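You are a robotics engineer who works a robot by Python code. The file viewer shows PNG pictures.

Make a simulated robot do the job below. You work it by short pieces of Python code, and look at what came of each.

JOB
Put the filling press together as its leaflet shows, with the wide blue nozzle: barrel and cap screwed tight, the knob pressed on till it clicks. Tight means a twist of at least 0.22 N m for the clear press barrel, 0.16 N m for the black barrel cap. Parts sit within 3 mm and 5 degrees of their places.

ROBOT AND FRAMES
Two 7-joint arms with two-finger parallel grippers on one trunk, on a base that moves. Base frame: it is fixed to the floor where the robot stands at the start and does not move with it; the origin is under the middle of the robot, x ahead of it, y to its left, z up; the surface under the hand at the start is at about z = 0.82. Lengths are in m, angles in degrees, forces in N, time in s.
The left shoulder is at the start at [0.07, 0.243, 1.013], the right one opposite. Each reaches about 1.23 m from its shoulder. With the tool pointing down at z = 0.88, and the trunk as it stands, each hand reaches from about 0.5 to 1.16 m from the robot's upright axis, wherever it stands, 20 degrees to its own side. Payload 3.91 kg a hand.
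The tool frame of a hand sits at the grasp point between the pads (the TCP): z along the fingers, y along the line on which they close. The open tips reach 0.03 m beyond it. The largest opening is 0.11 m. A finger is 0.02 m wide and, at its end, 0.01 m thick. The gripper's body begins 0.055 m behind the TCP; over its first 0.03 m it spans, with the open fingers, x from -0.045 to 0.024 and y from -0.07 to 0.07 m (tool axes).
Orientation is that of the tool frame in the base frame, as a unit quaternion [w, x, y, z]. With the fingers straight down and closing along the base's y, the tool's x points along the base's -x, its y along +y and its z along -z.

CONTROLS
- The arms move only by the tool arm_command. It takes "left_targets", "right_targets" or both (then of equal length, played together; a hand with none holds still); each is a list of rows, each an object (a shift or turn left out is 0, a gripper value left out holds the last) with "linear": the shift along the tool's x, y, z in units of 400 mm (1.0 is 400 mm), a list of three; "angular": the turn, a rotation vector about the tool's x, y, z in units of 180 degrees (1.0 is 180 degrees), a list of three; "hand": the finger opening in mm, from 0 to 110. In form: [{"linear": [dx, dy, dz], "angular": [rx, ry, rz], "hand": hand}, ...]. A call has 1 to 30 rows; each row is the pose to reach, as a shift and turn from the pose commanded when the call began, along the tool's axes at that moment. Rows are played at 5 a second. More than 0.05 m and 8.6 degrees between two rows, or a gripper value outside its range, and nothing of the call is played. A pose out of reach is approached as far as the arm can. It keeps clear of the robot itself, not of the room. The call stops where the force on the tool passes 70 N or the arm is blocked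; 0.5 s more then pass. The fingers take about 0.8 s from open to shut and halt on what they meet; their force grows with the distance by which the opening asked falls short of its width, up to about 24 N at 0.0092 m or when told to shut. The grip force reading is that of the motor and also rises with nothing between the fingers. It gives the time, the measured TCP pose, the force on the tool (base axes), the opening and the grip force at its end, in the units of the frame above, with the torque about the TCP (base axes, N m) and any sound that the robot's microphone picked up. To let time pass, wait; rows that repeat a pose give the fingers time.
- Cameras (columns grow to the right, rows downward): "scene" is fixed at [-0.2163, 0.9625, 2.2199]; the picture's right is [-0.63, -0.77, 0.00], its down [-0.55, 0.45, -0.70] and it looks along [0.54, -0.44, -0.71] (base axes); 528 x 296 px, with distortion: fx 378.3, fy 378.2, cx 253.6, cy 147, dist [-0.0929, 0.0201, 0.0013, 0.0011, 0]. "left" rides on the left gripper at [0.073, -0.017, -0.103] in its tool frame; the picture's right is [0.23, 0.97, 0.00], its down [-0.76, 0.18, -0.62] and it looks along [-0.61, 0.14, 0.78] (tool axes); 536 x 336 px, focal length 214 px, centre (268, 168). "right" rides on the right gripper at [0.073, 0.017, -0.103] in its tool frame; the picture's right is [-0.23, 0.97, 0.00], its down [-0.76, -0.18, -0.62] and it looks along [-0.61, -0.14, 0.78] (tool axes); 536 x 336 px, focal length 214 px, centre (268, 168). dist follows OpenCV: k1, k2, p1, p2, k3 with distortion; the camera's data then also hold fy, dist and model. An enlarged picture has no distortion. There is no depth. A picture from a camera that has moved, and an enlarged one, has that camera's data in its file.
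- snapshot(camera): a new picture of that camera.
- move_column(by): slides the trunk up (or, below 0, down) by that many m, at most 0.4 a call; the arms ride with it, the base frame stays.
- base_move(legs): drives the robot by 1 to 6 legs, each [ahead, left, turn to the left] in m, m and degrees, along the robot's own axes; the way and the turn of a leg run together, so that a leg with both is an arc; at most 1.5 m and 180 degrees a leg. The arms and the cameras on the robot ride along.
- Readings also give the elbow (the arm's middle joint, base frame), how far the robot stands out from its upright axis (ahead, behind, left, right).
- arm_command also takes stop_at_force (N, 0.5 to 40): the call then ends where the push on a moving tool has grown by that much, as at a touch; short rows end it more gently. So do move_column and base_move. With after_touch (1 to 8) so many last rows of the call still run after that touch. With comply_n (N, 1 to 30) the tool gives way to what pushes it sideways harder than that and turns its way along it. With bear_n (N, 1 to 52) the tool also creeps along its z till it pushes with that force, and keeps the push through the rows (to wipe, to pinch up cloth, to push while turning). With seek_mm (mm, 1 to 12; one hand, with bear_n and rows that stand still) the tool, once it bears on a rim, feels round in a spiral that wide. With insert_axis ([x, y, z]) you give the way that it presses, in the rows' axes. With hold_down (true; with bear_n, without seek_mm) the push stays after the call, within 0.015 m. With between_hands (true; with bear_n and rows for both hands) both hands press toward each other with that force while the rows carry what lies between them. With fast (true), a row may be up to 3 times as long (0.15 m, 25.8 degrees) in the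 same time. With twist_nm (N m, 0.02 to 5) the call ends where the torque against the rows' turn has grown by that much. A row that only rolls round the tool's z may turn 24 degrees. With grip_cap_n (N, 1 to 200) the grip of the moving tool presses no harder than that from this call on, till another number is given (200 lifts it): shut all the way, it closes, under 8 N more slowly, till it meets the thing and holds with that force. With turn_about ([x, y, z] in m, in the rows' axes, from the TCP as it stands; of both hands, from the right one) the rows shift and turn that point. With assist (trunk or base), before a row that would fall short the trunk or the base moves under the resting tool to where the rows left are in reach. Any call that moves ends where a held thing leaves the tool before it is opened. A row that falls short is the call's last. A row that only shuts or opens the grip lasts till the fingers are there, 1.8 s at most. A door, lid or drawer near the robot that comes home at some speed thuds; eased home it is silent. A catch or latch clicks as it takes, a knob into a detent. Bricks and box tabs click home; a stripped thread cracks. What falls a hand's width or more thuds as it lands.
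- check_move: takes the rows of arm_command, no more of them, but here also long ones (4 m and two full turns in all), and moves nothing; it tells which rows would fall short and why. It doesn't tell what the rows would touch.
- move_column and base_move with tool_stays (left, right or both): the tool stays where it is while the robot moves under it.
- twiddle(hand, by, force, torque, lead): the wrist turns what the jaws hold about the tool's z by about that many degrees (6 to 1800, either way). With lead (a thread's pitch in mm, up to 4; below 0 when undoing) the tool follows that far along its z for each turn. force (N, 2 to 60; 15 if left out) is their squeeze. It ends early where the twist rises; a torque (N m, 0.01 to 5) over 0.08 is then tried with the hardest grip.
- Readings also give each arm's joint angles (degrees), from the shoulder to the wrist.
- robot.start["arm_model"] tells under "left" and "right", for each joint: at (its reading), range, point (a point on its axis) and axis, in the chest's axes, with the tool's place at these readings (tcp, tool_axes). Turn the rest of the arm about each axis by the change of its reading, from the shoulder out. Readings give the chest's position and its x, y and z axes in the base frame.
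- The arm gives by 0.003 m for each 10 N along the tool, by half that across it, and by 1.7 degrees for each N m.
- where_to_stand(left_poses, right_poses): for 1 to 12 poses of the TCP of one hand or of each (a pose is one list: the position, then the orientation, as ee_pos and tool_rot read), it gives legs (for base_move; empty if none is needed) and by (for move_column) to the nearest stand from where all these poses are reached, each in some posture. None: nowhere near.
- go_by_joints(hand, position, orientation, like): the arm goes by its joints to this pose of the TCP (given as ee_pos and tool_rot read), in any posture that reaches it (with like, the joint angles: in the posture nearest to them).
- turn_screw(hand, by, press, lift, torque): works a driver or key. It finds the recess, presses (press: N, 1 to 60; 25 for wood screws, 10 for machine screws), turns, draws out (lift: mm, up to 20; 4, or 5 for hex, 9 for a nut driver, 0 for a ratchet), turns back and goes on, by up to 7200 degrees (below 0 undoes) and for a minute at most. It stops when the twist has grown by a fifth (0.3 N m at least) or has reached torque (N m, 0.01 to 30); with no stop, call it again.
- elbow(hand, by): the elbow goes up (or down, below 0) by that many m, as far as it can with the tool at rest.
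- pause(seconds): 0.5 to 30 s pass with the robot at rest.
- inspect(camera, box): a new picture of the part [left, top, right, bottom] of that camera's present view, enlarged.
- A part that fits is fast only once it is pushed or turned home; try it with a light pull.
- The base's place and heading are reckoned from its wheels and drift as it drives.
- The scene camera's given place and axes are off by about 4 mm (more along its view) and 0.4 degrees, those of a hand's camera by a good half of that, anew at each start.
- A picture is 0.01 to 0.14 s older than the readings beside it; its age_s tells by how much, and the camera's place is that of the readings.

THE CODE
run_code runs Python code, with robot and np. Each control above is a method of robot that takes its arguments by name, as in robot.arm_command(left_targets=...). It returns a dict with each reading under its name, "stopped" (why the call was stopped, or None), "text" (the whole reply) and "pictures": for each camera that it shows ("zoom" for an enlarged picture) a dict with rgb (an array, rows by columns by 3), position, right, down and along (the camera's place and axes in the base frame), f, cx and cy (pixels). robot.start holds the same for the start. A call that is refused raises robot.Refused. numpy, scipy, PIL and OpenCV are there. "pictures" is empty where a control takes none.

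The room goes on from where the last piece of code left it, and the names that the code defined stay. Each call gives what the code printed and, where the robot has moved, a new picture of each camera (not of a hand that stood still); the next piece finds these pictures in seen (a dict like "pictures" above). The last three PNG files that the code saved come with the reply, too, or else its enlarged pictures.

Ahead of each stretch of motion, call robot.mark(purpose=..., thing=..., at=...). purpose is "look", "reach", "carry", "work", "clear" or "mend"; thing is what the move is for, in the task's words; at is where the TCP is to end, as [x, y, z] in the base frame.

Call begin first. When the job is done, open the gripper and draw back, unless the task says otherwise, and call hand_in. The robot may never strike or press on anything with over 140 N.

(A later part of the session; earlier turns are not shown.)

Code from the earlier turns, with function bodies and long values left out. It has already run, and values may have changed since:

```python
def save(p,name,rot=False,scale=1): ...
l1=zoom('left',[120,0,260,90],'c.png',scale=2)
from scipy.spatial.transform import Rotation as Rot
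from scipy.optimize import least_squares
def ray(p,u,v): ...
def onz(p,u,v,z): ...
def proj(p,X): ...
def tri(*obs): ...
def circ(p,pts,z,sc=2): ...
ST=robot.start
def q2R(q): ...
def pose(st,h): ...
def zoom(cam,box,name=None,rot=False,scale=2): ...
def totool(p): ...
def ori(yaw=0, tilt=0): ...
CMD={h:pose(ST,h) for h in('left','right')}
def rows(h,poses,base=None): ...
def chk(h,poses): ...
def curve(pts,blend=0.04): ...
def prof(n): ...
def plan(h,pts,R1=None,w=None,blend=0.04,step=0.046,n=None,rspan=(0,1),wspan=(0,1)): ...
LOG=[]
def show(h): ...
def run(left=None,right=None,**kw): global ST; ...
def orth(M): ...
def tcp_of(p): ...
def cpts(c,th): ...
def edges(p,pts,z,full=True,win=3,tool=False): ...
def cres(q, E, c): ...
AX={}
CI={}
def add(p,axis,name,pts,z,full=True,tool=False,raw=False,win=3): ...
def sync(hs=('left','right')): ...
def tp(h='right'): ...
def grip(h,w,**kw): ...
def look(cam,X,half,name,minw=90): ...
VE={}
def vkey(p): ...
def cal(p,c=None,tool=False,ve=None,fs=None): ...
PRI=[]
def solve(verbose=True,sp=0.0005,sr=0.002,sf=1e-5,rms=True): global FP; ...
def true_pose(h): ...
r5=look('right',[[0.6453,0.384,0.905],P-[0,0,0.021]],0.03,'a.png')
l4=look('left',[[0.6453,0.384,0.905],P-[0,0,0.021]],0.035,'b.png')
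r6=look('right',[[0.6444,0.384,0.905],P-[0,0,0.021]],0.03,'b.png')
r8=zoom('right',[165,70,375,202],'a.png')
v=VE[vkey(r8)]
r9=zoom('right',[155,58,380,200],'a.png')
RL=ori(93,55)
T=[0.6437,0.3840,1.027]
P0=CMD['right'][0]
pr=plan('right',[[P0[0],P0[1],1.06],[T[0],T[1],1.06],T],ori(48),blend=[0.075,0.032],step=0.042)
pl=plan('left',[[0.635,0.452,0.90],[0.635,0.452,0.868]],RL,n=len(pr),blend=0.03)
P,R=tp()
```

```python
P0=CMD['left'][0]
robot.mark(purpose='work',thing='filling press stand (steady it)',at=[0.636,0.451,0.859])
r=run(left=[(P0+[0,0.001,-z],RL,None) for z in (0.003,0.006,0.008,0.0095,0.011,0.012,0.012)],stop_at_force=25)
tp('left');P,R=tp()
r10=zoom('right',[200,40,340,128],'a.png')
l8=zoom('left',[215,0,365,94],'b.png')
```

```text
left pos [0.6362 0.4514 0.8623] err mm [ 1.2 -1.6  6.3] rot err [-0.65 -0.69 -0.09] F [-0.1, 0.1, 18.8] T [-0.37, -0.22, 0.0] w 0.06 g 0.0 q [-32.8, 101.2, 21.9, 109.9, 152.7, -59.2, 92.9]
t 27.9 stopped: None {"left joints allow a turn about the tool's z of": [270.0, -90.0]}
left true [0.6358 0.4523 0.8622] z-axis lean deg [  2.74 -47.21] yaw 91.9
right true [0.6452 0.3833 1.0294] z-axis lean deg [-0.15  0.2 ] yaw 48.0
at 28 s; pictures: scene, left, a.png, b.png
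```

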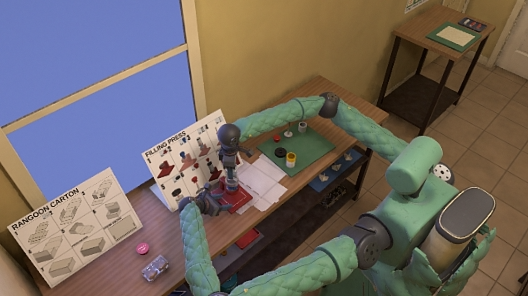

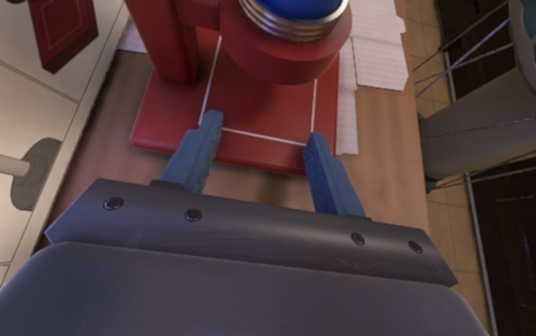

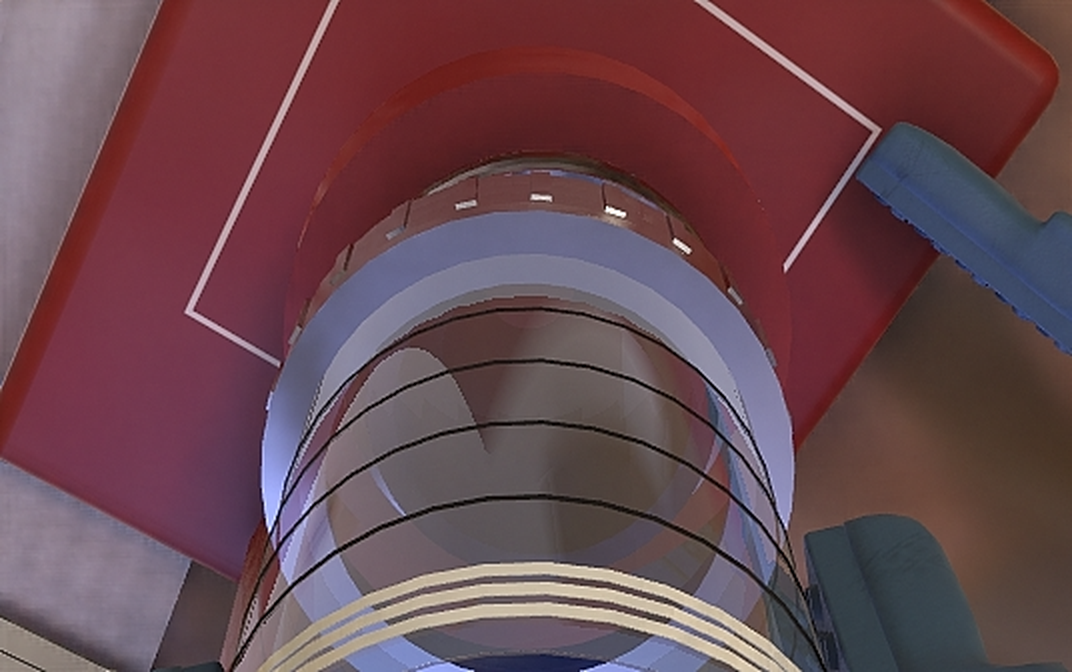

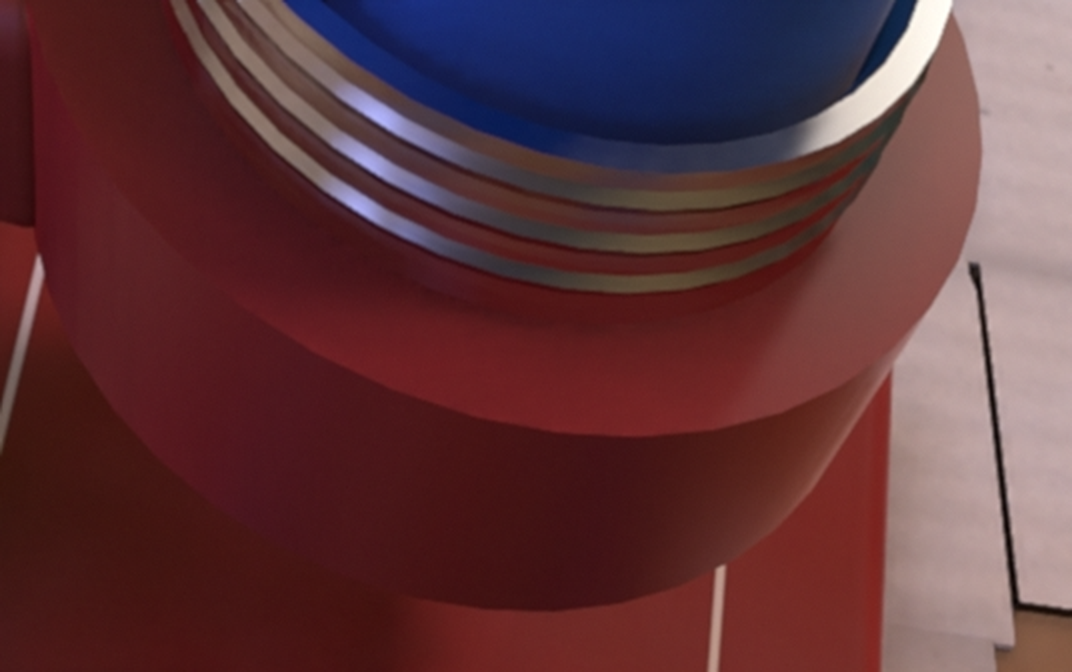

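```python
add(r10,'neck','sh',[(322,205),(375,130),(450,87),(540,72),(630,90),(700,135),(755,205),(788,300)],0.9045,raw=True)
add(r6,'neck','sh',[(250,340),(237,245),(258,135),(305,55),(765,52),(812,135),(830,215)],0.9045,raw=True)
add(r10,'barT','col',[(263,500),(275,380),(340,280),(430,226),(535,210),(630,228),(720,285),(782,385),(793,490)],0.0753,False,tool=True,win=2)
add(r9,'barT','top',[(335,540),(375,594),(445,640),(543,659),(640,640),(715,592),(757,530)],-0.0087,False,tool=True,win=2)
PRI.append(lambda A,K:[(K[('barT','top')][1]-K[('bar','top')][1])/2e-5,(K[('barT','col')][1]-K[('bar','col')][1])/2e-5,A['barT'][1]/0.0003,(K[('barT','col')][0]-K[('barT','top')][0]-K[('bar','top')][0]+K[('bar','col')][0])/1e-4])
solve(('barT','neck','bar'),rms=False)
def rel(p,X):
    P,R=tcp_of(p);v=VE[vkey(p)];R=Rot.from_rotvec(v[3:]).as_matrix()@R
    return P+v[:3]+R@np.array(X)
print('collar bottom at',rel(r10,np.r_[AX['barT'],0.091]),'tcp',rel(r10,[0,0,0]))
```

```text
neck sh 8 [0.6435 0.3851 0.9045 0.0338] rms 1.0
neck sh 7 [0.6456 0.3845 0.9045 0.0351] rms 1.35
barT col 39 [ 0.0004 -0.      0.0753  0.0297] rms 0.59
barT top 32 [ 0.0006  0.     -0.0087  0.0258] rms 1.01
right [-2.91 -0.93  1.37] [ 0.18  0.17 -0.02] sd [0.33 0.22 0.6 ] f 0.0
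left [ 1.73  1.44 -3.19] [-0.18  0.09 -0.18] sd [1.16 1.14 1.23] f -0.0
scene [ 1.07 -3.9  -5.55] [0.22 0.3  0.38] sd [4.13 2.72 4.35] f 0.0
finger [0.0097 0.001  0.03  ] cost 84.5
  view right [ 0.5616 -0.0636  1.2454] [ 0.6  0.9 -0.2] [ 0.11 -0.04  0.06]
  view right [ 0.6961 -0.1551  1.0694] [-0.2 -0.2 -0.4] [-0.07 -0.04  0.03]
  view left [0.5993 0.4985 1.2458] [ 0.1 -0.2 -0.1] [-0.02 -0.04  0.01]
  view left [0.6335 0.5828 1.1218] [-0.2  0.1  0.2] [-0.07  0.05 -0.03]
  view right [ 0.6948 -0.1502  1.0136] [-0.1 -0.8  0.6] [-0.01  0.   -0.  ]
  view right [0.5728 0.4002 1.1141] [0.3 0.6 0.2] [ 0.05 -0.02 -0.  ]
  view right [0.572  0.4014 1.0657] [-0.2 -0.1 -0.5] [-0.03 -0.    0.  ]
  view right [ 0.5803 -0.173   1.0881] [-0.3  0.   0.6] [-0.13  0.02 -0.  ]
  view right [ 0.5808 -0.1736  1.0244] [ 0.  -0.2 -0.4] [-0.1  -0.08 -0.  ]
  view right [0.5833 0.3407 1.1326] [ 0.1 -0.1  0.1] [-0.02 -0.    0.  ]
neck top [0.6438 0.3846] [0.9179 0.0257] sd [0.42 0.31 0.98 0.16]
neck seat [0.6438 0.3846] [0.9073 0.0175] sd [0.42 0.31 1.04 0.14]
neck in [0.6438 0.3846] [0.9178 0.0234] sd [0.42 0.31 0.99 0.14]
neck sh [0.6438 0.3846] [0.9067 0.0342] sd [0.42 0.31 1.03 0.19]
bar col [ 0.6427 -0.1311] [0.8454 0.0297] sd [0.35 0.28 1.11 0.12]
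bar top [ 0.6427 -0.1311] [0.9295 0.0256] sd [0.35 0.28 0.83 0.15]
barT col [0.0004 0.    ] [0.0754 0.0297] sd [0.32 0.1  0.95 0.12]
barT top [0.0004 0.    ] [-0.0087  0.0256] sd [0.32 0.1  0.66 0.15]
collar bottom at [0.6444 0.3838 0.9388] tcp [0.6448 0.3837 1.0298]
at 28 s; pictures: none, as the robot has not moved
```

```python
robot.mark(purpose='carry',thing='clear press barrel',at=[0.6445,0.3843,1.001])
P0,Rr=CMD['right']
r=run(right=plan('right',[P0+[-0.0005,0.0,-0.018]],step=0.01))
P,R=tp()
d=np.r_[np.clip(np.array([0.6447,0.3842])-P[:2],-0.0012,0.0012),0];print(d)
P0=CMD['right'][0];offz=P[2]-P0[2]
r=run(right=[(P0+d+[0,0,-z],Rr,None) for z in np.arange(0.002,0.0161,0.002)],stop_at_force=4)
P,R=tp()
CMD['right']=(np.r_[(P0+d)[:2],P[2]-offz],Rr)
l9=zoom('left',[215,0,365,94],'a.png')
r11=zoom('right',[200,40,340,128],'b.png')
```

```text
right pos [0.6458 0.3845 1.0133] err mm [2.6 0.5 4.3] rot err [0.16 0.2  0.01] F [-0.4, 0.2, -1.1] T [-0.01, 0.0, -0.04] w 0.0502 g 24.1 q [104.0, -9.6, -84.0, 76.6, -77.6, 96.2, -140.3]
t 28.8 stopped: None {"right joints allow a turn about the tool's z of": [330.0, -30.0]}
right true [0.645  0.3844 1.0125] z-axis lean deg [-0.15  0.18] yaw 48.0
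[-0.0003 -0.0002  0.    ]
right pos [0.6441 0.3847 1.0065] err mm [ 1.2  0.9 13.5] rot err [ 0.1   0.05 -0.2 ] F [1.2, 2.4, -1.2] T [-0.02, -0.05, -0.01] w 0.0502 g 23.2 q [103.8, -9.5, -84.2, 77.0, -77.8, 96.0, -140.1]
t 30.2 stopped: stopped in row 5 (right hand): the force on the tool changed by as much as was asked; the commanded pose now lies on the row's line, as far along as the tool got {"right joints allow a turn about the tool's z of": [330.0, -30.0], 'stopped in row 5 (right hand)': "the force on the tool changed by as much as was asked; the commanded pose now lies on the row's line, as far along as the tool got"}
right true [0.6446 0.385  1.0063] z-axis lean deg [0.   0.07] yaw 47.9
at 30 s; pictures: scene, right, a.png, b.png
```

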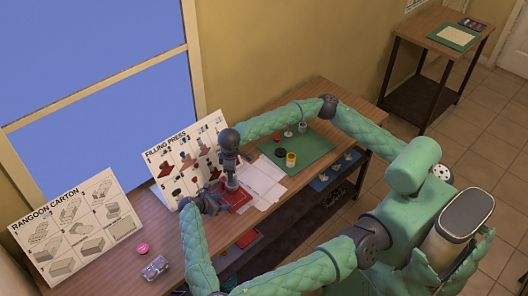

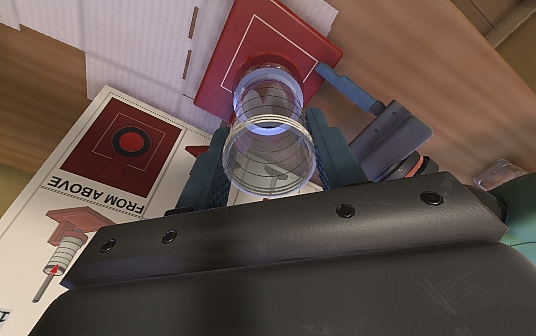

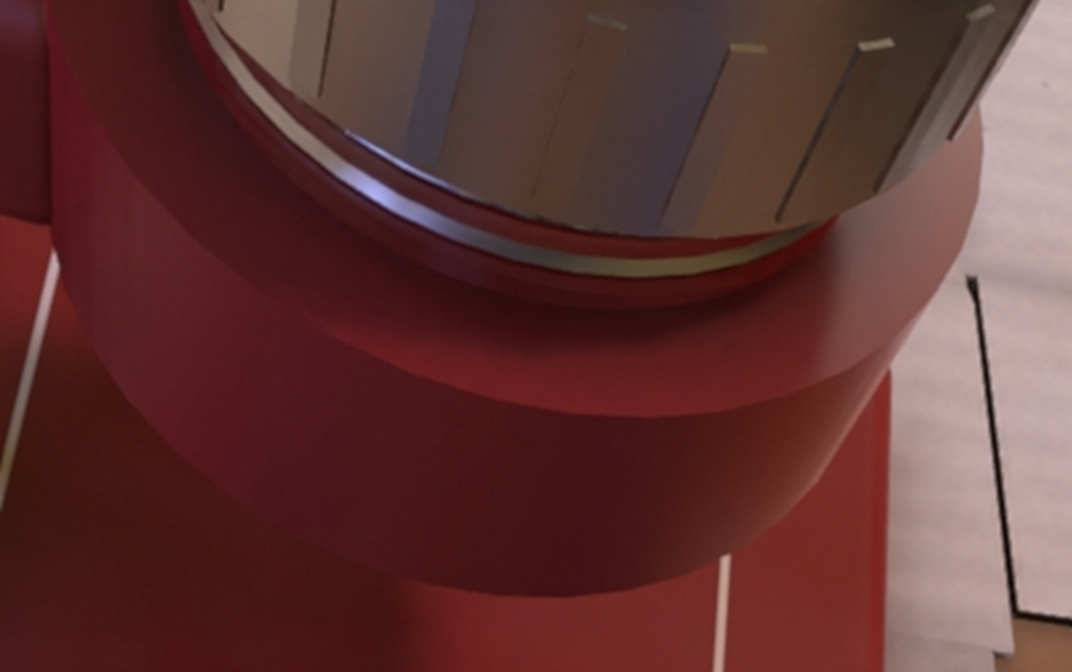

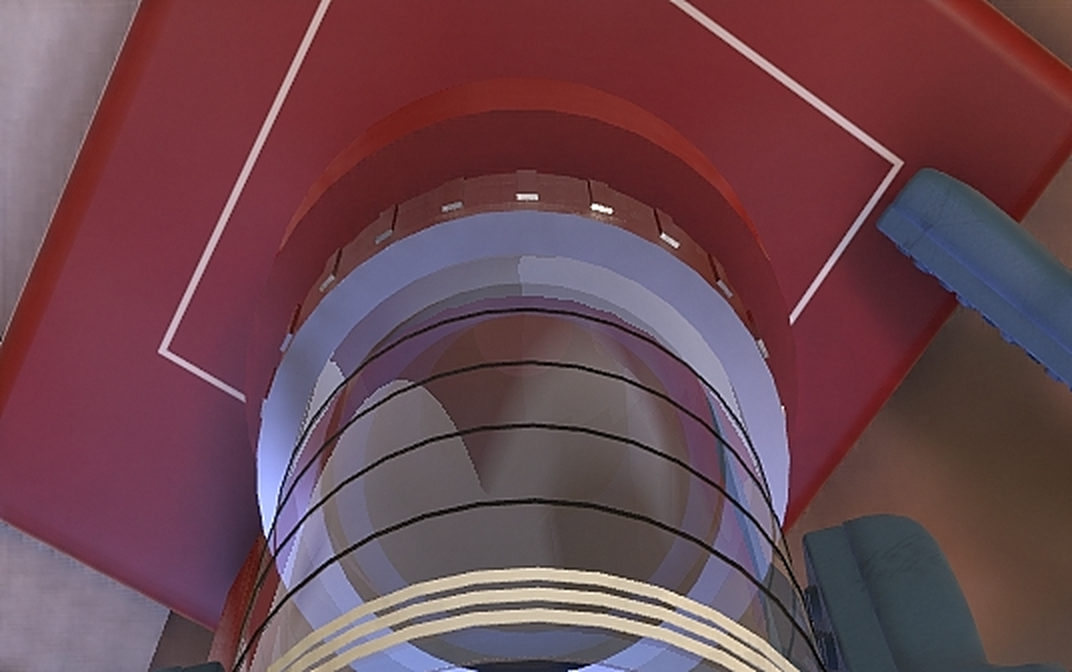

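```python
q=cal(l9)
sh=[(50,40),(130,185),(300,325),(480,398),(650,417),(820,395),(930,320),(983,170)]
co=[(215,15),(280,85),(345,130),(450,187),(560,225),(700,238),(800,226),(880,190),(950,140)]
def fitr(q,pts,z,r,sc=2):
    E=np.array(pts)/sc;c=circ(q,pts,z,sc)
    s=least_squares(lambda x:cres(q,E,np.r_[x,r]),c[:3],x_scale=0.001,loss='soft_l1');return s.x,round(float(np.sqrt(np.mean(s.fun**2))),2)
print(fitr(q,sh,0.906,0.0342),fitr(q,co,0.915,0.0297))
for z in(0.905,0.907):print('sh',circ(q,sh,z))
for z in(0.912,0.914,0.916):print('co',circ(q,co,z))
print('thread3',circ(q,[(200,30),(280,135),(400,215),(520,261),(640,278),(740,266),(810,232)],0.909))
q=cal(r11)
print(circ(q,[(290,240),(360,168),(450,122),(535,109),(630,126),(710,177),(765,250),(795,350)],0.9067),circ(q,[(259,500),(272,380),(337,280),(430,226),(530,210),(625,228),(716,285),(778,385),(789,490)],0.931))
print(r['text'])
```

```text
(array([0.6447, 0.3873, 0.9084]), 2.02) (array([0.6443, 0.3844, 0.9155]), 1.06)
sh [0.6444 0.3822 0.905  0.0357]
sh [0.6446 0.3852 0.907  0.0348]
co [0.644  0.3785 0.912  0.0311]
co [0.6442 0.3819 0.914  0.0303]
co [0.6444 0.3853 0.916  0.0294]
thread3 [0.6446 0.3835 0.909  0.0266]
[0.644  0.3841 0.9067 0.0333] [0.6449 0.3845 0.931  0.0297]
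time_s: 30.2
left_ee_pos: [0.6375, 0.4525, 0.8631]
left_tool_rot: [0.321, 0.638, -0.61, 0.343]
left_ft_force: [-0.6, 0.9, 5.5]
left_wrist_torque: [-0.1, 0.2, 0.01]
left_width: 0.0599
left_gripper_force: 0.2
left_joint angles: [-32.8, 101.2, 22.1, 109.8, 153.1, -59.5, 93.0]
left_elbow: [0.1602, 0.77, 1.0942]
right_ee_pos: [0.6441, 0.3847, 1.0065]
right_tool_rot: [0.0, -0.405, 0.914, 0.001]
right_ft_force: [1.2, 2.4, -1.2]
right_wrist_torque: [-0.02, -0.05, -0.01]
right_width: 0.0502
right_gripper_force: 23.2
right_joint angles: [103.8, -9.5, -84.2, 77.0, -77.8, 96.0, -140.1]
right_elbow: [0.5812, -0.118, 1.1404]
right joints allow a turn about the tool's z of: [330.0, -30.0]
trunk travel left (down, up): [-0.458, 0.482]
robot x, y, heading: [-0.0018, 0.0005, 0.2]
stands out: [0.703, 0.27, 0.864, 0.315]
chest position: [0.008, 0.0079, 1.0114]
chest axes: [[1.0, -0.0001, -0.0082], [0.0, 1.0, -0.0066], [0.0082, 0.0066, 0.9999]]
stopped in row 5 (right hand): the force on the tool changed by as much as was asked; the commanded pose now lies on the row's line, as far along as the tool got
at 30 s; pictures: none, as the robot has not moved
```

```python
for r_ in LOG[-4:]: print(r_['time_s'],r_['left_ft_force'],r_['left_ee_pos'],r_['right_ee_pos'],r_['chest position'],r_['chest axes'][2])
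```

```text
26.3 [-0.1, -0.3, 0.2] [0.6373, 0.4493, 0.8681] [0.6462, 0.383, 1.0291] [0.0071, 0.006, 1.0127] [0.0084, 0.0065, 0.9999]
27.9 [-0.1, 0.1, 18.8] [0.6362, 0.4514, 0.8623] [0.6457, 0.3828, 1.0292] [0.0063, 0.0055, 1.0129] [0.007, 0.0056, 1.0]
28.8 [-0.2, -1.1, 17.7] [0.6364, 0.4516, 0.8623] [0.6458, 0.3845, 1.0133] [0.0064, 0.0055, 1.0127] [0.0071, 0.0056, 1.0]
30.2 [-0.6, 0.9, 5.5] [0.6375, 0.4525, 0.8631] [0.6441, 0.3847, 1.0065] [0.008, 0.0079, 1.0114] [0.0082, 0.0066, 0.9999]
at 30 s; pictures: none, as the robot has not moved
```

```python
sync(('left',))
robot.mark(purpose='work',thing='filling press stand (steady it)',at=[0.637,0.452,0.862])
ax=CMD['left'][1].inv().apply([0,0,-1]).tolist()
try:
    r=run(left=[(CMD['left'][0],CMD['left'][1],None)]*3,bear_n=15,hold_down=True,insert_axis=ax);print(r['text'])
except robot.Refused as e: print('refused',e)
tp('left');tp()
```

```text
left pos [0.6377 0.4531 0.8619] err mm [ 0.1  0.3 -0.6] rot err [-0.19  0.08  0.04] F [0.4, 0.5, 16.4] T [-0.33, 0.23, 0.01] w 0.0599 g 0.2 q [-33.0, 101.2, 22.1, 109.8, 153.3, -59.5, 92.8]
t 31.0 stopped: None {'left_mean force': [-0.39, -0.2, 11.01], 'left_still pressing with': 15, 'right_mean force': [1.97, 4.36, -2.72], "left joints allow a turn about the tool's z of": [270.0, -90.0]}
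time_s: 31.0
left_ee_pos: [0.6377, 0.4531, 0.8619]
left_tool_rot: [0.322, 0.638, -0.609, 0.343]
left_ft_force: [0.4, 0.5, 16.4]
left_mean force: [-0.39, -0.2, 11.01]
left_still pressing with: 15
left_wrist_torque: [-0.33, 0.23, 0.01]
left_width: 0.0599
left_gripper_force: 0.2
left_joint angles: [-33.0, 101.2, 22.1, 109.8, 153.3, -59.5, 92.8]
left_elbow: [0.1602, 0.77, 1.0942]
right_ee_pos: [0.6444, 0.3855, 1.007]
right_tool_rot: [0.0, -0.406, 0.914, -0.002]
right_ft_force: [1.8, 5.2, -2.0]
right_mean force: [1.97, 4.36, -2.72]
right_wrist_torque: [-0.21, -0.15, 0.01]
right_width: 0.05
right_gripper_force: 23.6
right_joint angles: [103.9, -9.6, -84.3, 77.0, -77.9, 96.0, -140.1]
right_elbow: [0.5803, -0.1153, 1.1446]
left joints allow a turn about the tool's z of: [270.0, -90.0]
trunk travel left (down, up): [-0.458, 0.482]
robot x, y, heading: [-0.0018, 0.0005, 0.2]
stands out: [0.702, 0.27, 0.864, 0.315]
chest position: [0.0076, 0.0078, 1.0118]
chest axes: [[1.0, 0.0001, -0.0078], [-0.0001, 1.0, -0.0065], [0.0078, 0.0065, 0.9999]]
left true [0.6372 0.4533 0.8627] z-axis lean deg [  2.54 -47.49] yaw 92.3
right true [0.6441 0.3853 1.0062] z-axis lean deg [ 0.12 -0.18] yaw 48.0
at 31 s; pictures: scene
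```

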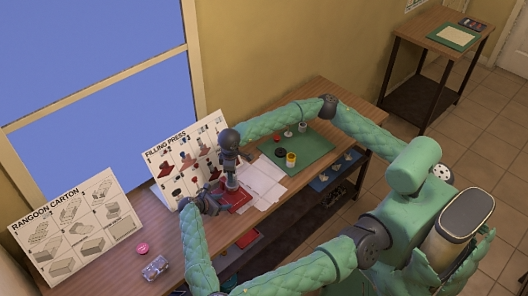

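```python
def roll(angles,shift=(0,0,0),lean=(0,0,0),**kw):
    P0,R0_=CMD['right'];R1=Rot.from_rotvec(np.radians(lean))*R0_
    return run(right=[(P0+np.array(shift),R1*Rot.from_euler('z',a,degrees=True),None) for a in angles],**kw)
robot.mark(purpose='work',thing='clear press barrel',at=[0.6445,0.385,1.0])
r=roll(np.arange(8,169,16),shift=(0.0003,0.0008,0),lean=(-0.25,-0.2,0),bear_n=5,twist_nm=0.27)
print(r['text']);tp()
l10=zoom('left',[215,0,365,94],'a.png')
```

```text
right pos [0.6445 0.3866 1.0059] err mm [1.3 2.  3.1] rot err [ 0.18 -0.37 -0.1 ] F [-3.5, -0.7, 3.8] T [0.03, -0.3, 0.06] w 0.05 g 23.6 q [113.1, -9.6, -95.2, 77.1, -66.7, 86.2, 25.0]
t 33.7 stopped: None {'left_still pressing with': 15, "right joints allow a turn about the tool's z of": [160.0, -200.0]}
time_s: 33.7
left_ee_pos: [0.6374, 0.4529, 0.8616]
left_tool_rot: [0.322, 0.638, -0.609, 0.343]
left_ft_force: [-0.4, -0.4, 14.7]
left_still pressing with: 15
left_wrist_torque: [-0.28, 0.19, 0.0]
left_width: 0.0601
left_gripper_force: 0.1
left_joint angles: [-33.3, 101.3, 22.2, 109.6, 153.6, -59.4, 92.4]
left_elbow: [0.1639, 0.7697, 1.0915]
right_ee_pos: [0.6445, 0.3866, 1.0059]
right_tool_rot: [0.003, 0.866, 0.499, 0.004]
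right_ft_force: [-3.5, -0.7, 3.8]
right_wrist_torque: [0.03, -0.3, 0.06]
right_width: 0.05
right_gripper_force: 23.6
right_joint angles: [113.1, -9.6, -95.2, 77.1, -66.7, 86.2, 25.0]
right_elbow: [0.5562, -0.1145, 1.2171]
right joints allow a turn about the tool's z of: [160.0, -200.0]
trunk travel left (down, up): [-0.458, 0.482]
robot x, y, heading: [-0.0018, 0.0005, 0.2]
stands out: [0.72, 0.27, 0.863, 0.316]
chest position: [0.0055, 0.0059, 1.0123]
chest axes: [[1.0, -0.0001, -0.0062], [0.0001, 1.0, -0.0057], [0.0062, 0.0057, 1.0]]
right true [0.6432 0.3859 1.0049] z-axis lean deg [ 0.55 -0.01] yaw -120.0
at 34 s; pictures: scene, right, a.png
```

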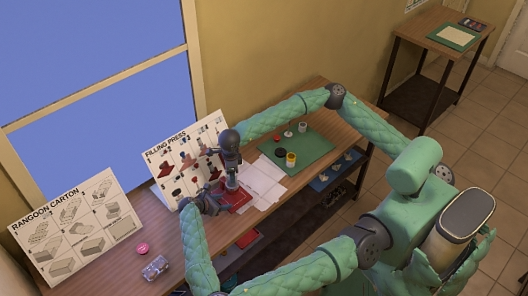

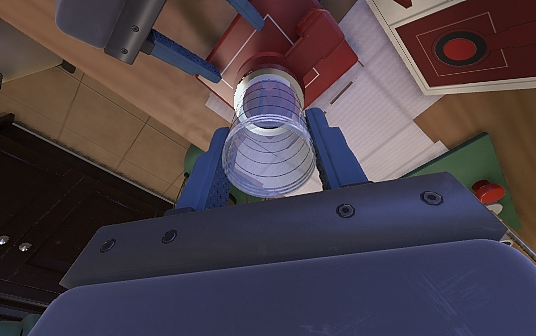

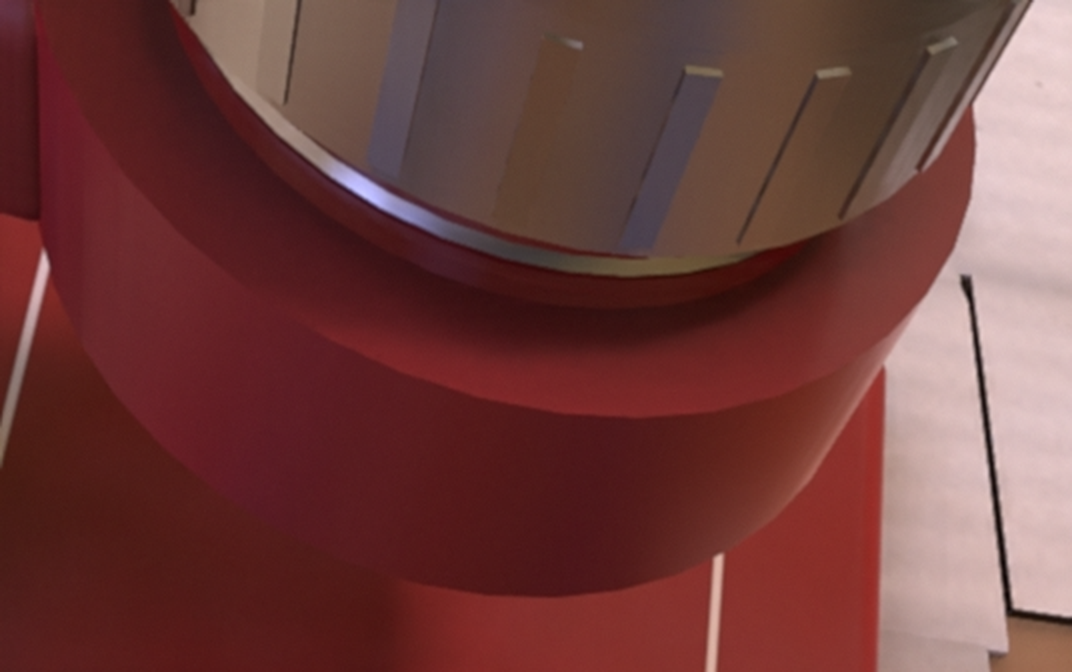

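```python
r=roll(np.r_[8,np.arange(18,149,10),154],shift=(-0.0005,0,0),bear_n=5,twist_nm=0.25)
print(r['text']);tp()
l11=zoom('left',[215,0,365,94],'a.png')
```

```text
right pos [0.6438 0.3853 1.0037] err mm [1.1 0.7 0.9] rot err [ 0.15 -0.36 -0.3 ] F [-0.6, 1.5, 3.8] T [0.08, -0.35, 0.04] w 0.05 g 23.5 q [128.9, -13.7, -113.8, 77.0, -44.0, 71.9, 169.2]
t 37.3 stopped: None {'left_still pressing with': 15, "right joints allow a turn about the tool's z of": [0.0, -350.0]}
time_s: 37.3
left_ee_pos: [0.6375, 0.453, 0.8615]
left_tool_rot: [0.322, 0.637, -0.61, 0.344]
left_ft_force: [0.3, -0.3, 14.4]
left_still pressing with: 15
left_wrist_torque: [-0.29, 0.08, 0.01]
left_width: 0.06
left_gripper_force: 0.0
left_joint angles: [-33.3, 101.3, 22.2, 109.6, 153.6, -59.3, 92.4]
left_elbow: [0.1644, 0.7696, 1.0925]
right_ee_pos: [0.6438, 0.3853, 1.0037]
right_tool_rot: [0.003, -0.68, 0.733, -0.004]
right_ft_force: [-0.6, 1.5, 3.8]
right_wrist_torque: [0.08, -0.35, 0.04]
right_width: 0.05
right_gripper_force: 23.5
right_joint angles: [128.9, -13.7, -113.8, 77.0, -44.0, 71.9, 169.2]
right_elbow: [0.4822, -0.0795, 1.3264]
right joints allow a turn about the tool's z of: [0.0, -350.0]
trunk travel left (down, up): [-0.458, 0.482]
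robot x, y, heading: [-0.0018, 0.0005, 0.2]
stands out: [0.701, 0.27, 0.864, 0.319]
chest position: [0.0055, 0.0064, 1.0123]
chest axes: [[1.0, -0.0001, -0.0063], [0.0001, 1.0, -0.0062], [0.0063, 0.0061, 1.0]]
right true [0.6437 0.3858 1.0036] z-axis lean deg [ 0.54 -0.02] yaw 85.7
at 37 s; pictures: scene, right, a.png
```

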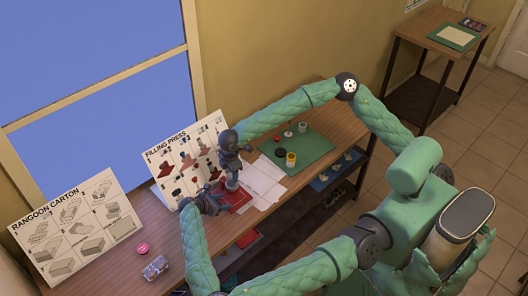

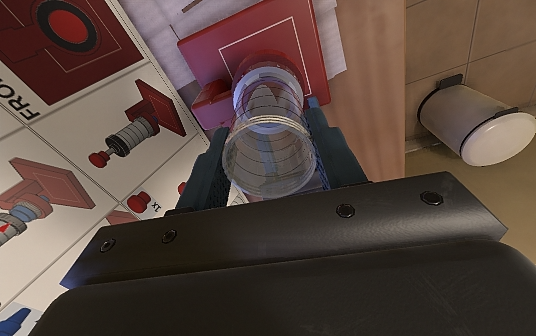

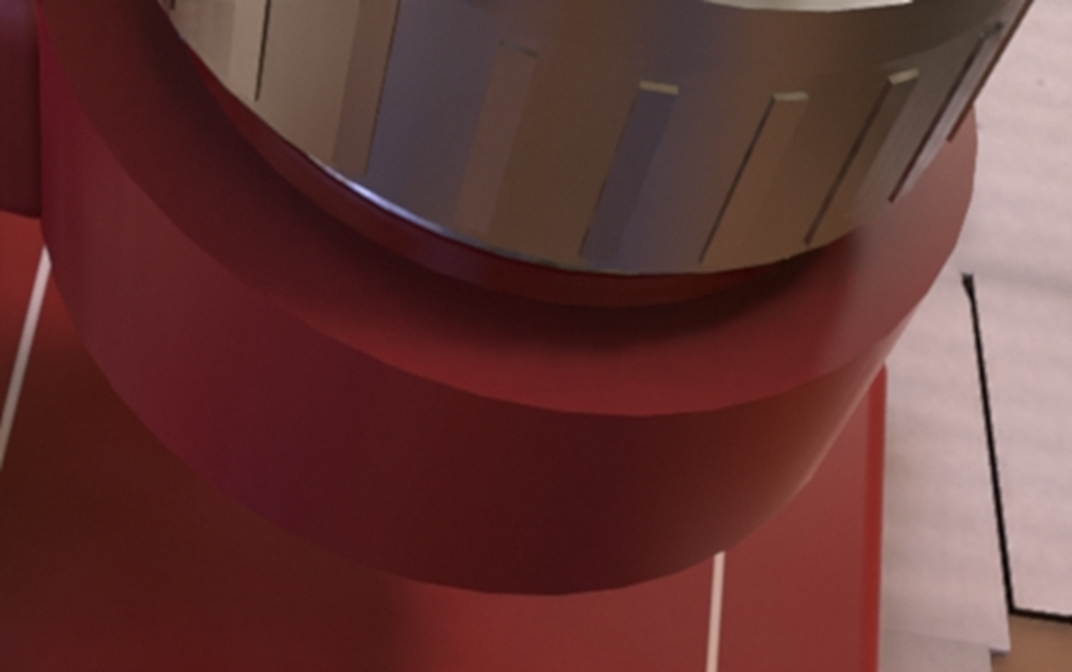

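```python
def spin(angles,w=None,**kw):
    # pure roll about the tool's z, may pass 180 degrees
    global ST
    rws=[{'angular':[0,0,float(a)/180],**({} if w is None else {'hand':w})} for a in angles]
    r=robot.arm_command(right_targets=rws,**kw);ST={**ST,**r};LOG.append(r)
    CMD['right']=(CMD['right'][0],CMD['right'][1]*Rot.from_euler('z',angles[-1],degrees=True));show('right')
    print('t',r['time_s'],'stopped:',r['stopped'],{k:v for k,v in r.items() if k not in robot.start});return r
robot.mark(purpose='work',thing='clear press barrel',at=[0.644,0.3855,1.0])
grip('right',64);tp()
ang=-np.r_[12,np.arange(35.5,296,23.5),310]
try: r=spin(ang)
except robot.Refused as e:
    print('refused',e)
    r=spin(ang[:7]);r=spin(ang[7:]-ang[6])
P,R=tp()
r12=zoom('right',[155,50,390,197],'a.png')
```

```text
right pos [0.6434 0.3853 1.0042] err mm [0.7 0.7 1.4] rot err [-0.02 -0.68 -0.29] F [0.8, -0.1, 0.0] T [-0.01, 0.03, 0.01] w 0.0637 g 0.1 q [129.1, -13.9, -113.9, 77.1, -44.0, 72.0, 169.4]
t 38.8 stopped: None {'left_mean force': [0.18, 0.42, 14.0], 'left_still pressing with': 15, 'right_mean force': [-0.3, 0.39, -0.57], "right joints allow a turn about the tool's z of": [0.0, -350.0]}
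right true [0.6432 0.3855 1.0035] z-axis lean deg [ 0.87 -0.24] yaw 85.6
right pos [0.6457 0.3838 1.0029] err mm [ 3.  -0.8  0.1] rot err [ 0.39  0.13 -0.11] F [0.3, -0.2, 0.3] T [0.01, 0.03, 0.02] w 0.0637 g 0.0 q [102.8, -9.6, -83.5, 77.0, -79.1, 96.5, -127.9]
t 42.0 stopped: None {'left_still pressing with': 15, "right joints allow a turn about the tool's z of": [310.0, -40.0]}
right true [0.6449 0.3846 1.0028] z-axis lean deg [0.1  0.11] yaw 35.9
at 42 s; pictures: scene, right, a.png
```

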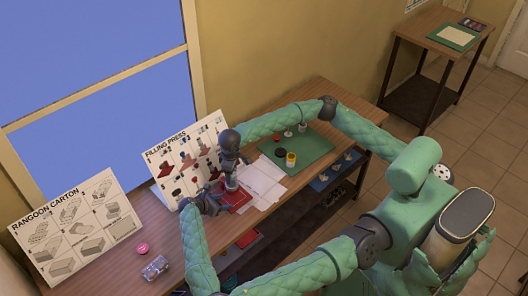

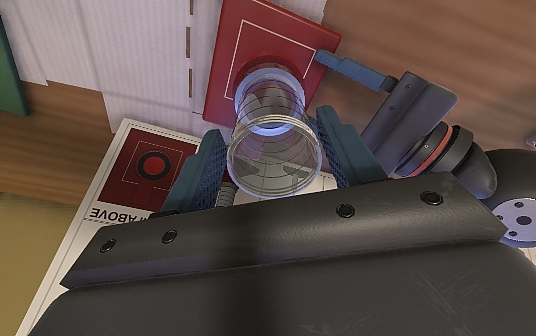

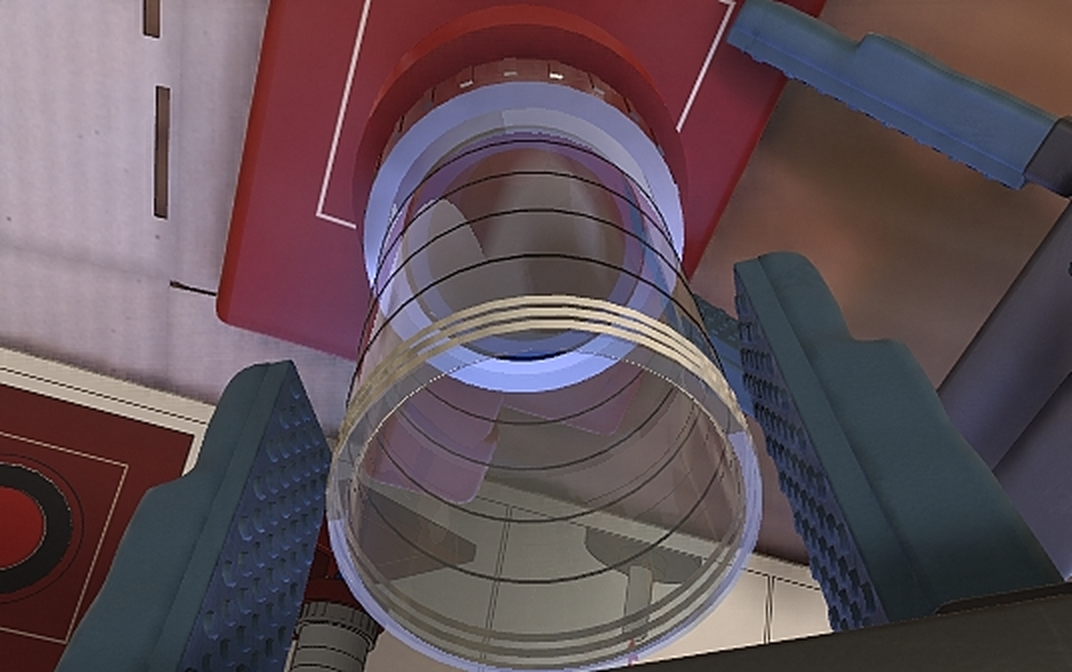

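```python
def axis_from(p,col,top,zc=0.0745,zt=-0.0095,win=2):
    q=cal(p,tool=True)
    Ec=edges(p,col,zc,False,win,True);Et=edges(p,top,zt,False,win,True)
    f=lambda x:np.r_[cres(q,Ec,[x[0],x[1],x[4]+0.0841,0.0297]),cres(q,Et,[x[2],x[3],x[4],0.0256]),(x[4]-zt)/0.0003]
    s=least_squares(f,[0,0,0,0,zt],x_scale=0.001,loss='soft_l1');x=s.x
    c=np.array([x[0],x[1],x[4]+0.0841]);t=np.array([x[2],x[3],x[4]]);P,R=tcp_of(p)
    print('tool col',c,'top',t,'rms',np.sqrt(np.mean(s.fun**2)).round(2));print('base col',P+R@c,'top',P+R@t,'offset',R@c,R@t);return c,t
c,t=axis_from(r12,[(367,265),(372,185),(420,115),(525,80),(625,115),(676,185),(683,260)],[(338,545),(378,605),(440,650),(490,666),(640,655),(715,603),(755,535)])
print(circ(cal(r12),[(360,160),(400,80),(460,38),(525,26),(600,43),(655,90),(685,170)],0.9067))
print(circ(cal(r11),[(290,240),(360,168),(450,122),(535,109),(630,126),(710,177),(765,250),(795,350)],0.9067))
l12=zoom('left',[215,0,365,94],'a.png')
s8=look('scene',[[0.645,0.42,0.82],[0.645,0.384,1.05]],0.06,'b.png')
```

```text
tool col [0.0003 0.0009 0.075 ] top [ 0.0009  0.0035 -0.0091] rms 0.77
base col [0.6435 0.3861 0.9277] top [0.6412 0.3878 1.0118] offset [-0.0006  0.0006 -0.075 ] [-0.0028  0.0023  0.0091]
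[0.6427 0.3855 0.9067 0.0333]
[0.644  0.3841 0.9067 0.0333]
at 42 s; pictures: a.png, b.png
```

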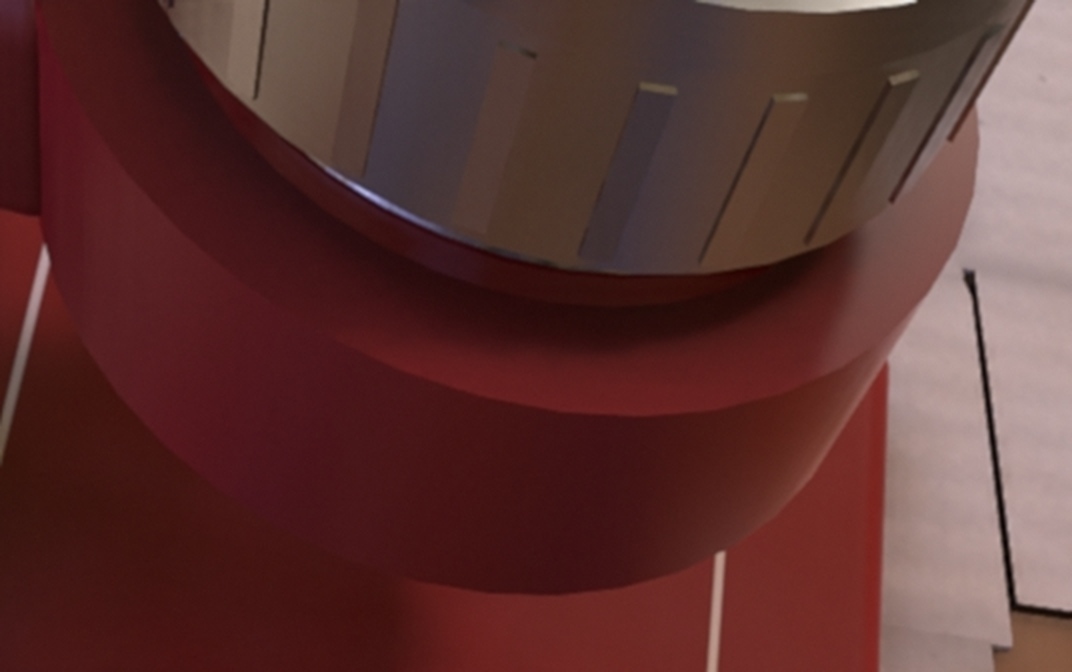

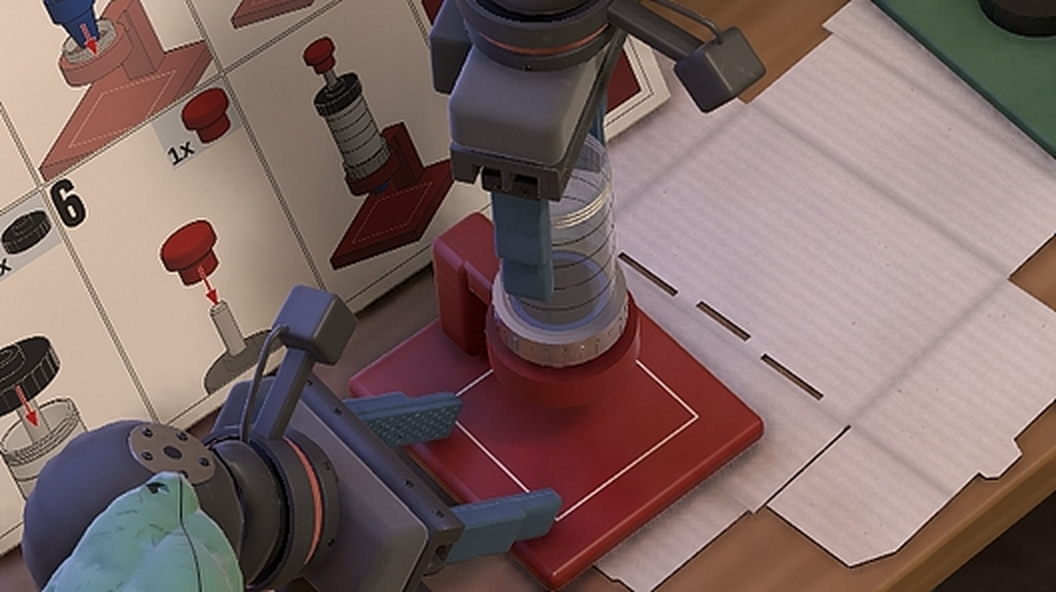

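```python
r12b=zoom('right',[190,0,350,100],'a.png')
l12b=zoom('left',[120,20,370,177],'b.png')
s8b=zoom('scene',[190,165,278,214],'c.png')
```

```text
at 42 s; pictures: a.png, b.png, c.png
```

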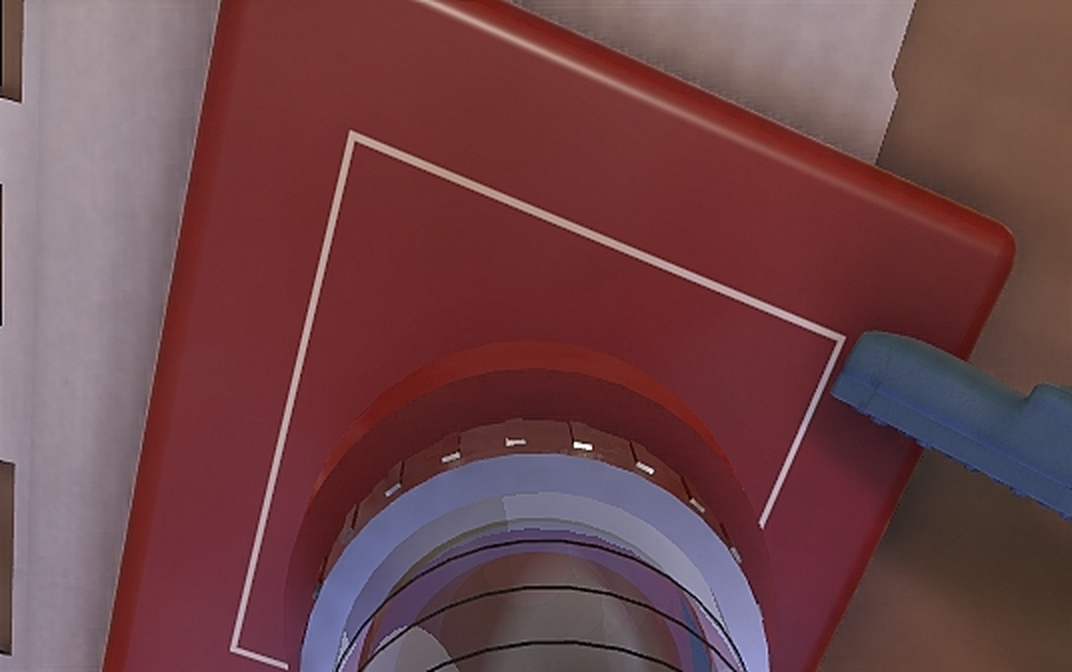

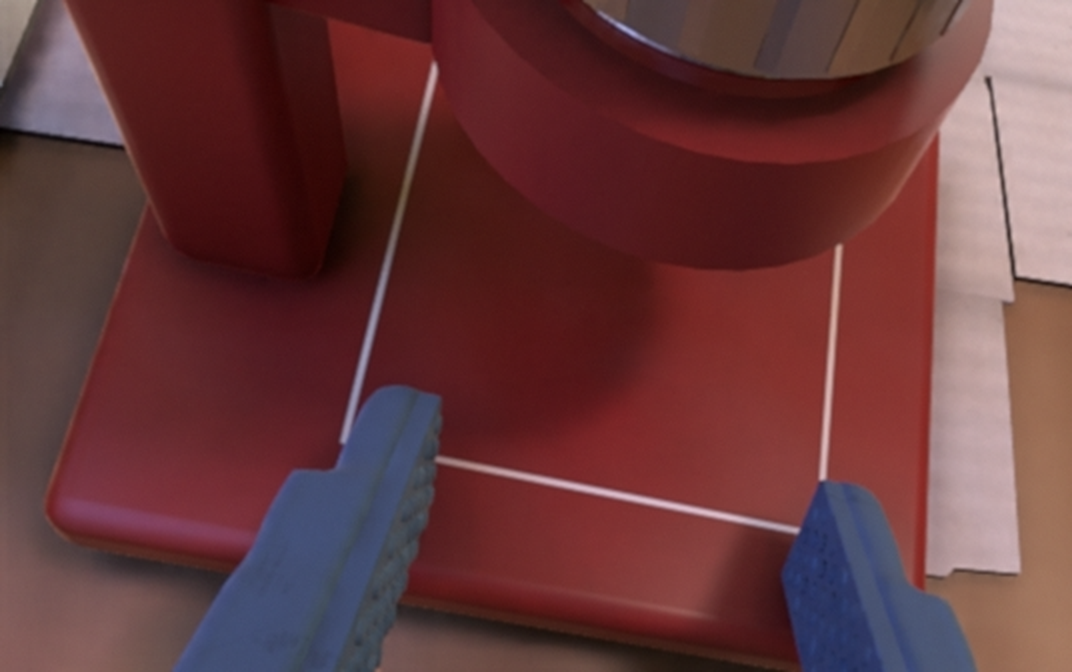

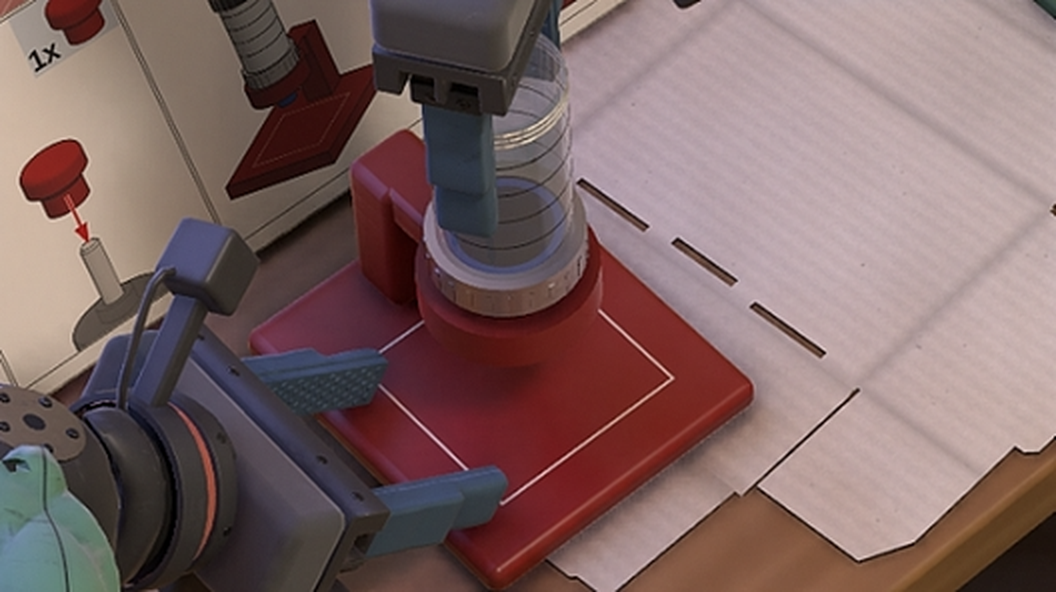

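```python
def sq(x):
    R=Rot.from_rotvec(x[3:6]);return {k:x[:3]+R.apply([a*x[6],b*x[6],0]) for k,(a,b) in dict(fr=(-1,-1),fl=(-1,1),br=(1,-1),bl=(1,1)).items()}
def ld(q,A,B,uv):
    a,b=proj(q,A),proj(q,B);t=(b-a)/np.linalg.norm(b-a);e=np.array(uv)/2-a;return t[0]*e[1]-t[1]*e[0]
def f(x):
    C=sq(x);q=cal(r12b);r=[]
    for k,uv in dict(fr=(352,135),fl=(841,341),br=(234,650)).items(): r+=list(proj(q,C[k])-np.array(uv)/2)
    r+=[ld(q,C['fl'],C['bl'],(763,524)),ld(q,C['br'],C['bl'],(286,666))]
    q=cal(l12b);q['position']=q['position']+x[7:10]
    r+=[ld(q,C['br'],C['bl'],(433,70)),ld(q,C['br'],C['bl'],(345,438)),ld(q,C['bl'],C['fl'],(440,460)),ld(q,C['bl'],C['fl'],(796,529)),ld(q,C['fl'],C['fr'],(823,476)),ld(q,C['fl'],C['fr'],(839,248))]
    q=cal(s8b);q['position']=q['position']+x[10:13]
    r+=list(proj(q,C['fr'])-np.array((674,378))/2)+list(proj(q,C['fl'])-np.array((504,504))/2)+[ld(q,C['br'],C['bl'],(422,323)),ld(q,C['br'],C['bl'],(381,352)),ld(q,C['fr'],C['br'],(600,310)),ld(q,C['fl'],C['bl'],(381,386))]
    return np.r_[np.array(r)/0.5,x[7:10]/0.002,x[10:13]/0.004]
s=least_squares(f,np.r_[0.645,0.384,0.835,0,0,0.06,0.042,np.zeros(6)],x_scale=0.001)
print(s.x[:3],np.degrees(s.x[3:6]),s.x[6:],s.cost,np.degrees(np.sqrt(np.diag(np.linalg.inv(s.jac.T@s.jac)))[3:6]))
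```

```text
[0.6446 0.3839 0.8379] [-1.0885 -0.6125  3.326 ] [ 0.0419  0.0006 -0.0016 -0.0019  0.0005 -0.0002  0.0003] 4.539005311444436 [0.3672 0.2917 0.0853]
at 42 s; pictures: none, as the robot has not moved
```

```python
P0,R0_=CMD['right'];R1=Rot.from_rotvec(np.radians([-1.1,-0.7,0]))*R0_;P1=P0+[-0.0022,0.0019,0]
robot.mark(purpose='work',thing='clear press barrel',at=[0.6425,0.3865,1.0])
r=run(right=[(P1,R1,58),(P1,R1,0)]);tp()
r=spin(np.r_[6,np.arange(16,297,10)],bear_n=5,twist_nm=0.27);tp()
l13=zoom('left',[215,0,365,94],'a.png')
```

```text
right pos [0.6422 0.386  1.0026] err mm [ 1.7 -0.5 -0.2] rot err [ 0.33  0.33 -0.11] F [-0.1, -1.9, 1.3] T [0.14, 0.18, -0.01] w 0.0498 g 24.1 q [103.2, -10.1, -83.9, 76.8, -79.2, 97.1, -127.7]
t 43.1 stopped: None {'left_still pressing with': 15, "right joints allow a turn about the tool's z of": [310.0, -40.0]}
right true [0.6423 0.3869 1.0024] z-axis lean deg [ 0.63 -1.04] yaw 35.9
right pos [0.6423 0.3861 0.9996] err mm [ 1.8 -0.4 -3.2] rot err [ 0.44  0.17 -0.34] F [1.1, -1.6, 4.9] T [-0.03, -0.05, 0.04] w 0.0498 g 23.6 q [123.6, -12.2, -107.9, 76.9, -52.4, 76.9, 159.6]
t 49.6 stopped: None {'left_still pressing with': 15, "right joints allow a turn about the tool's z of": [20.0, -340.0]}
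right true [0.6427 0.3865 0.9995] z-axis lean deg [ 0.76 -0.93] yaw 99.7
at 50 s; pictures: scene, right, a.png
```

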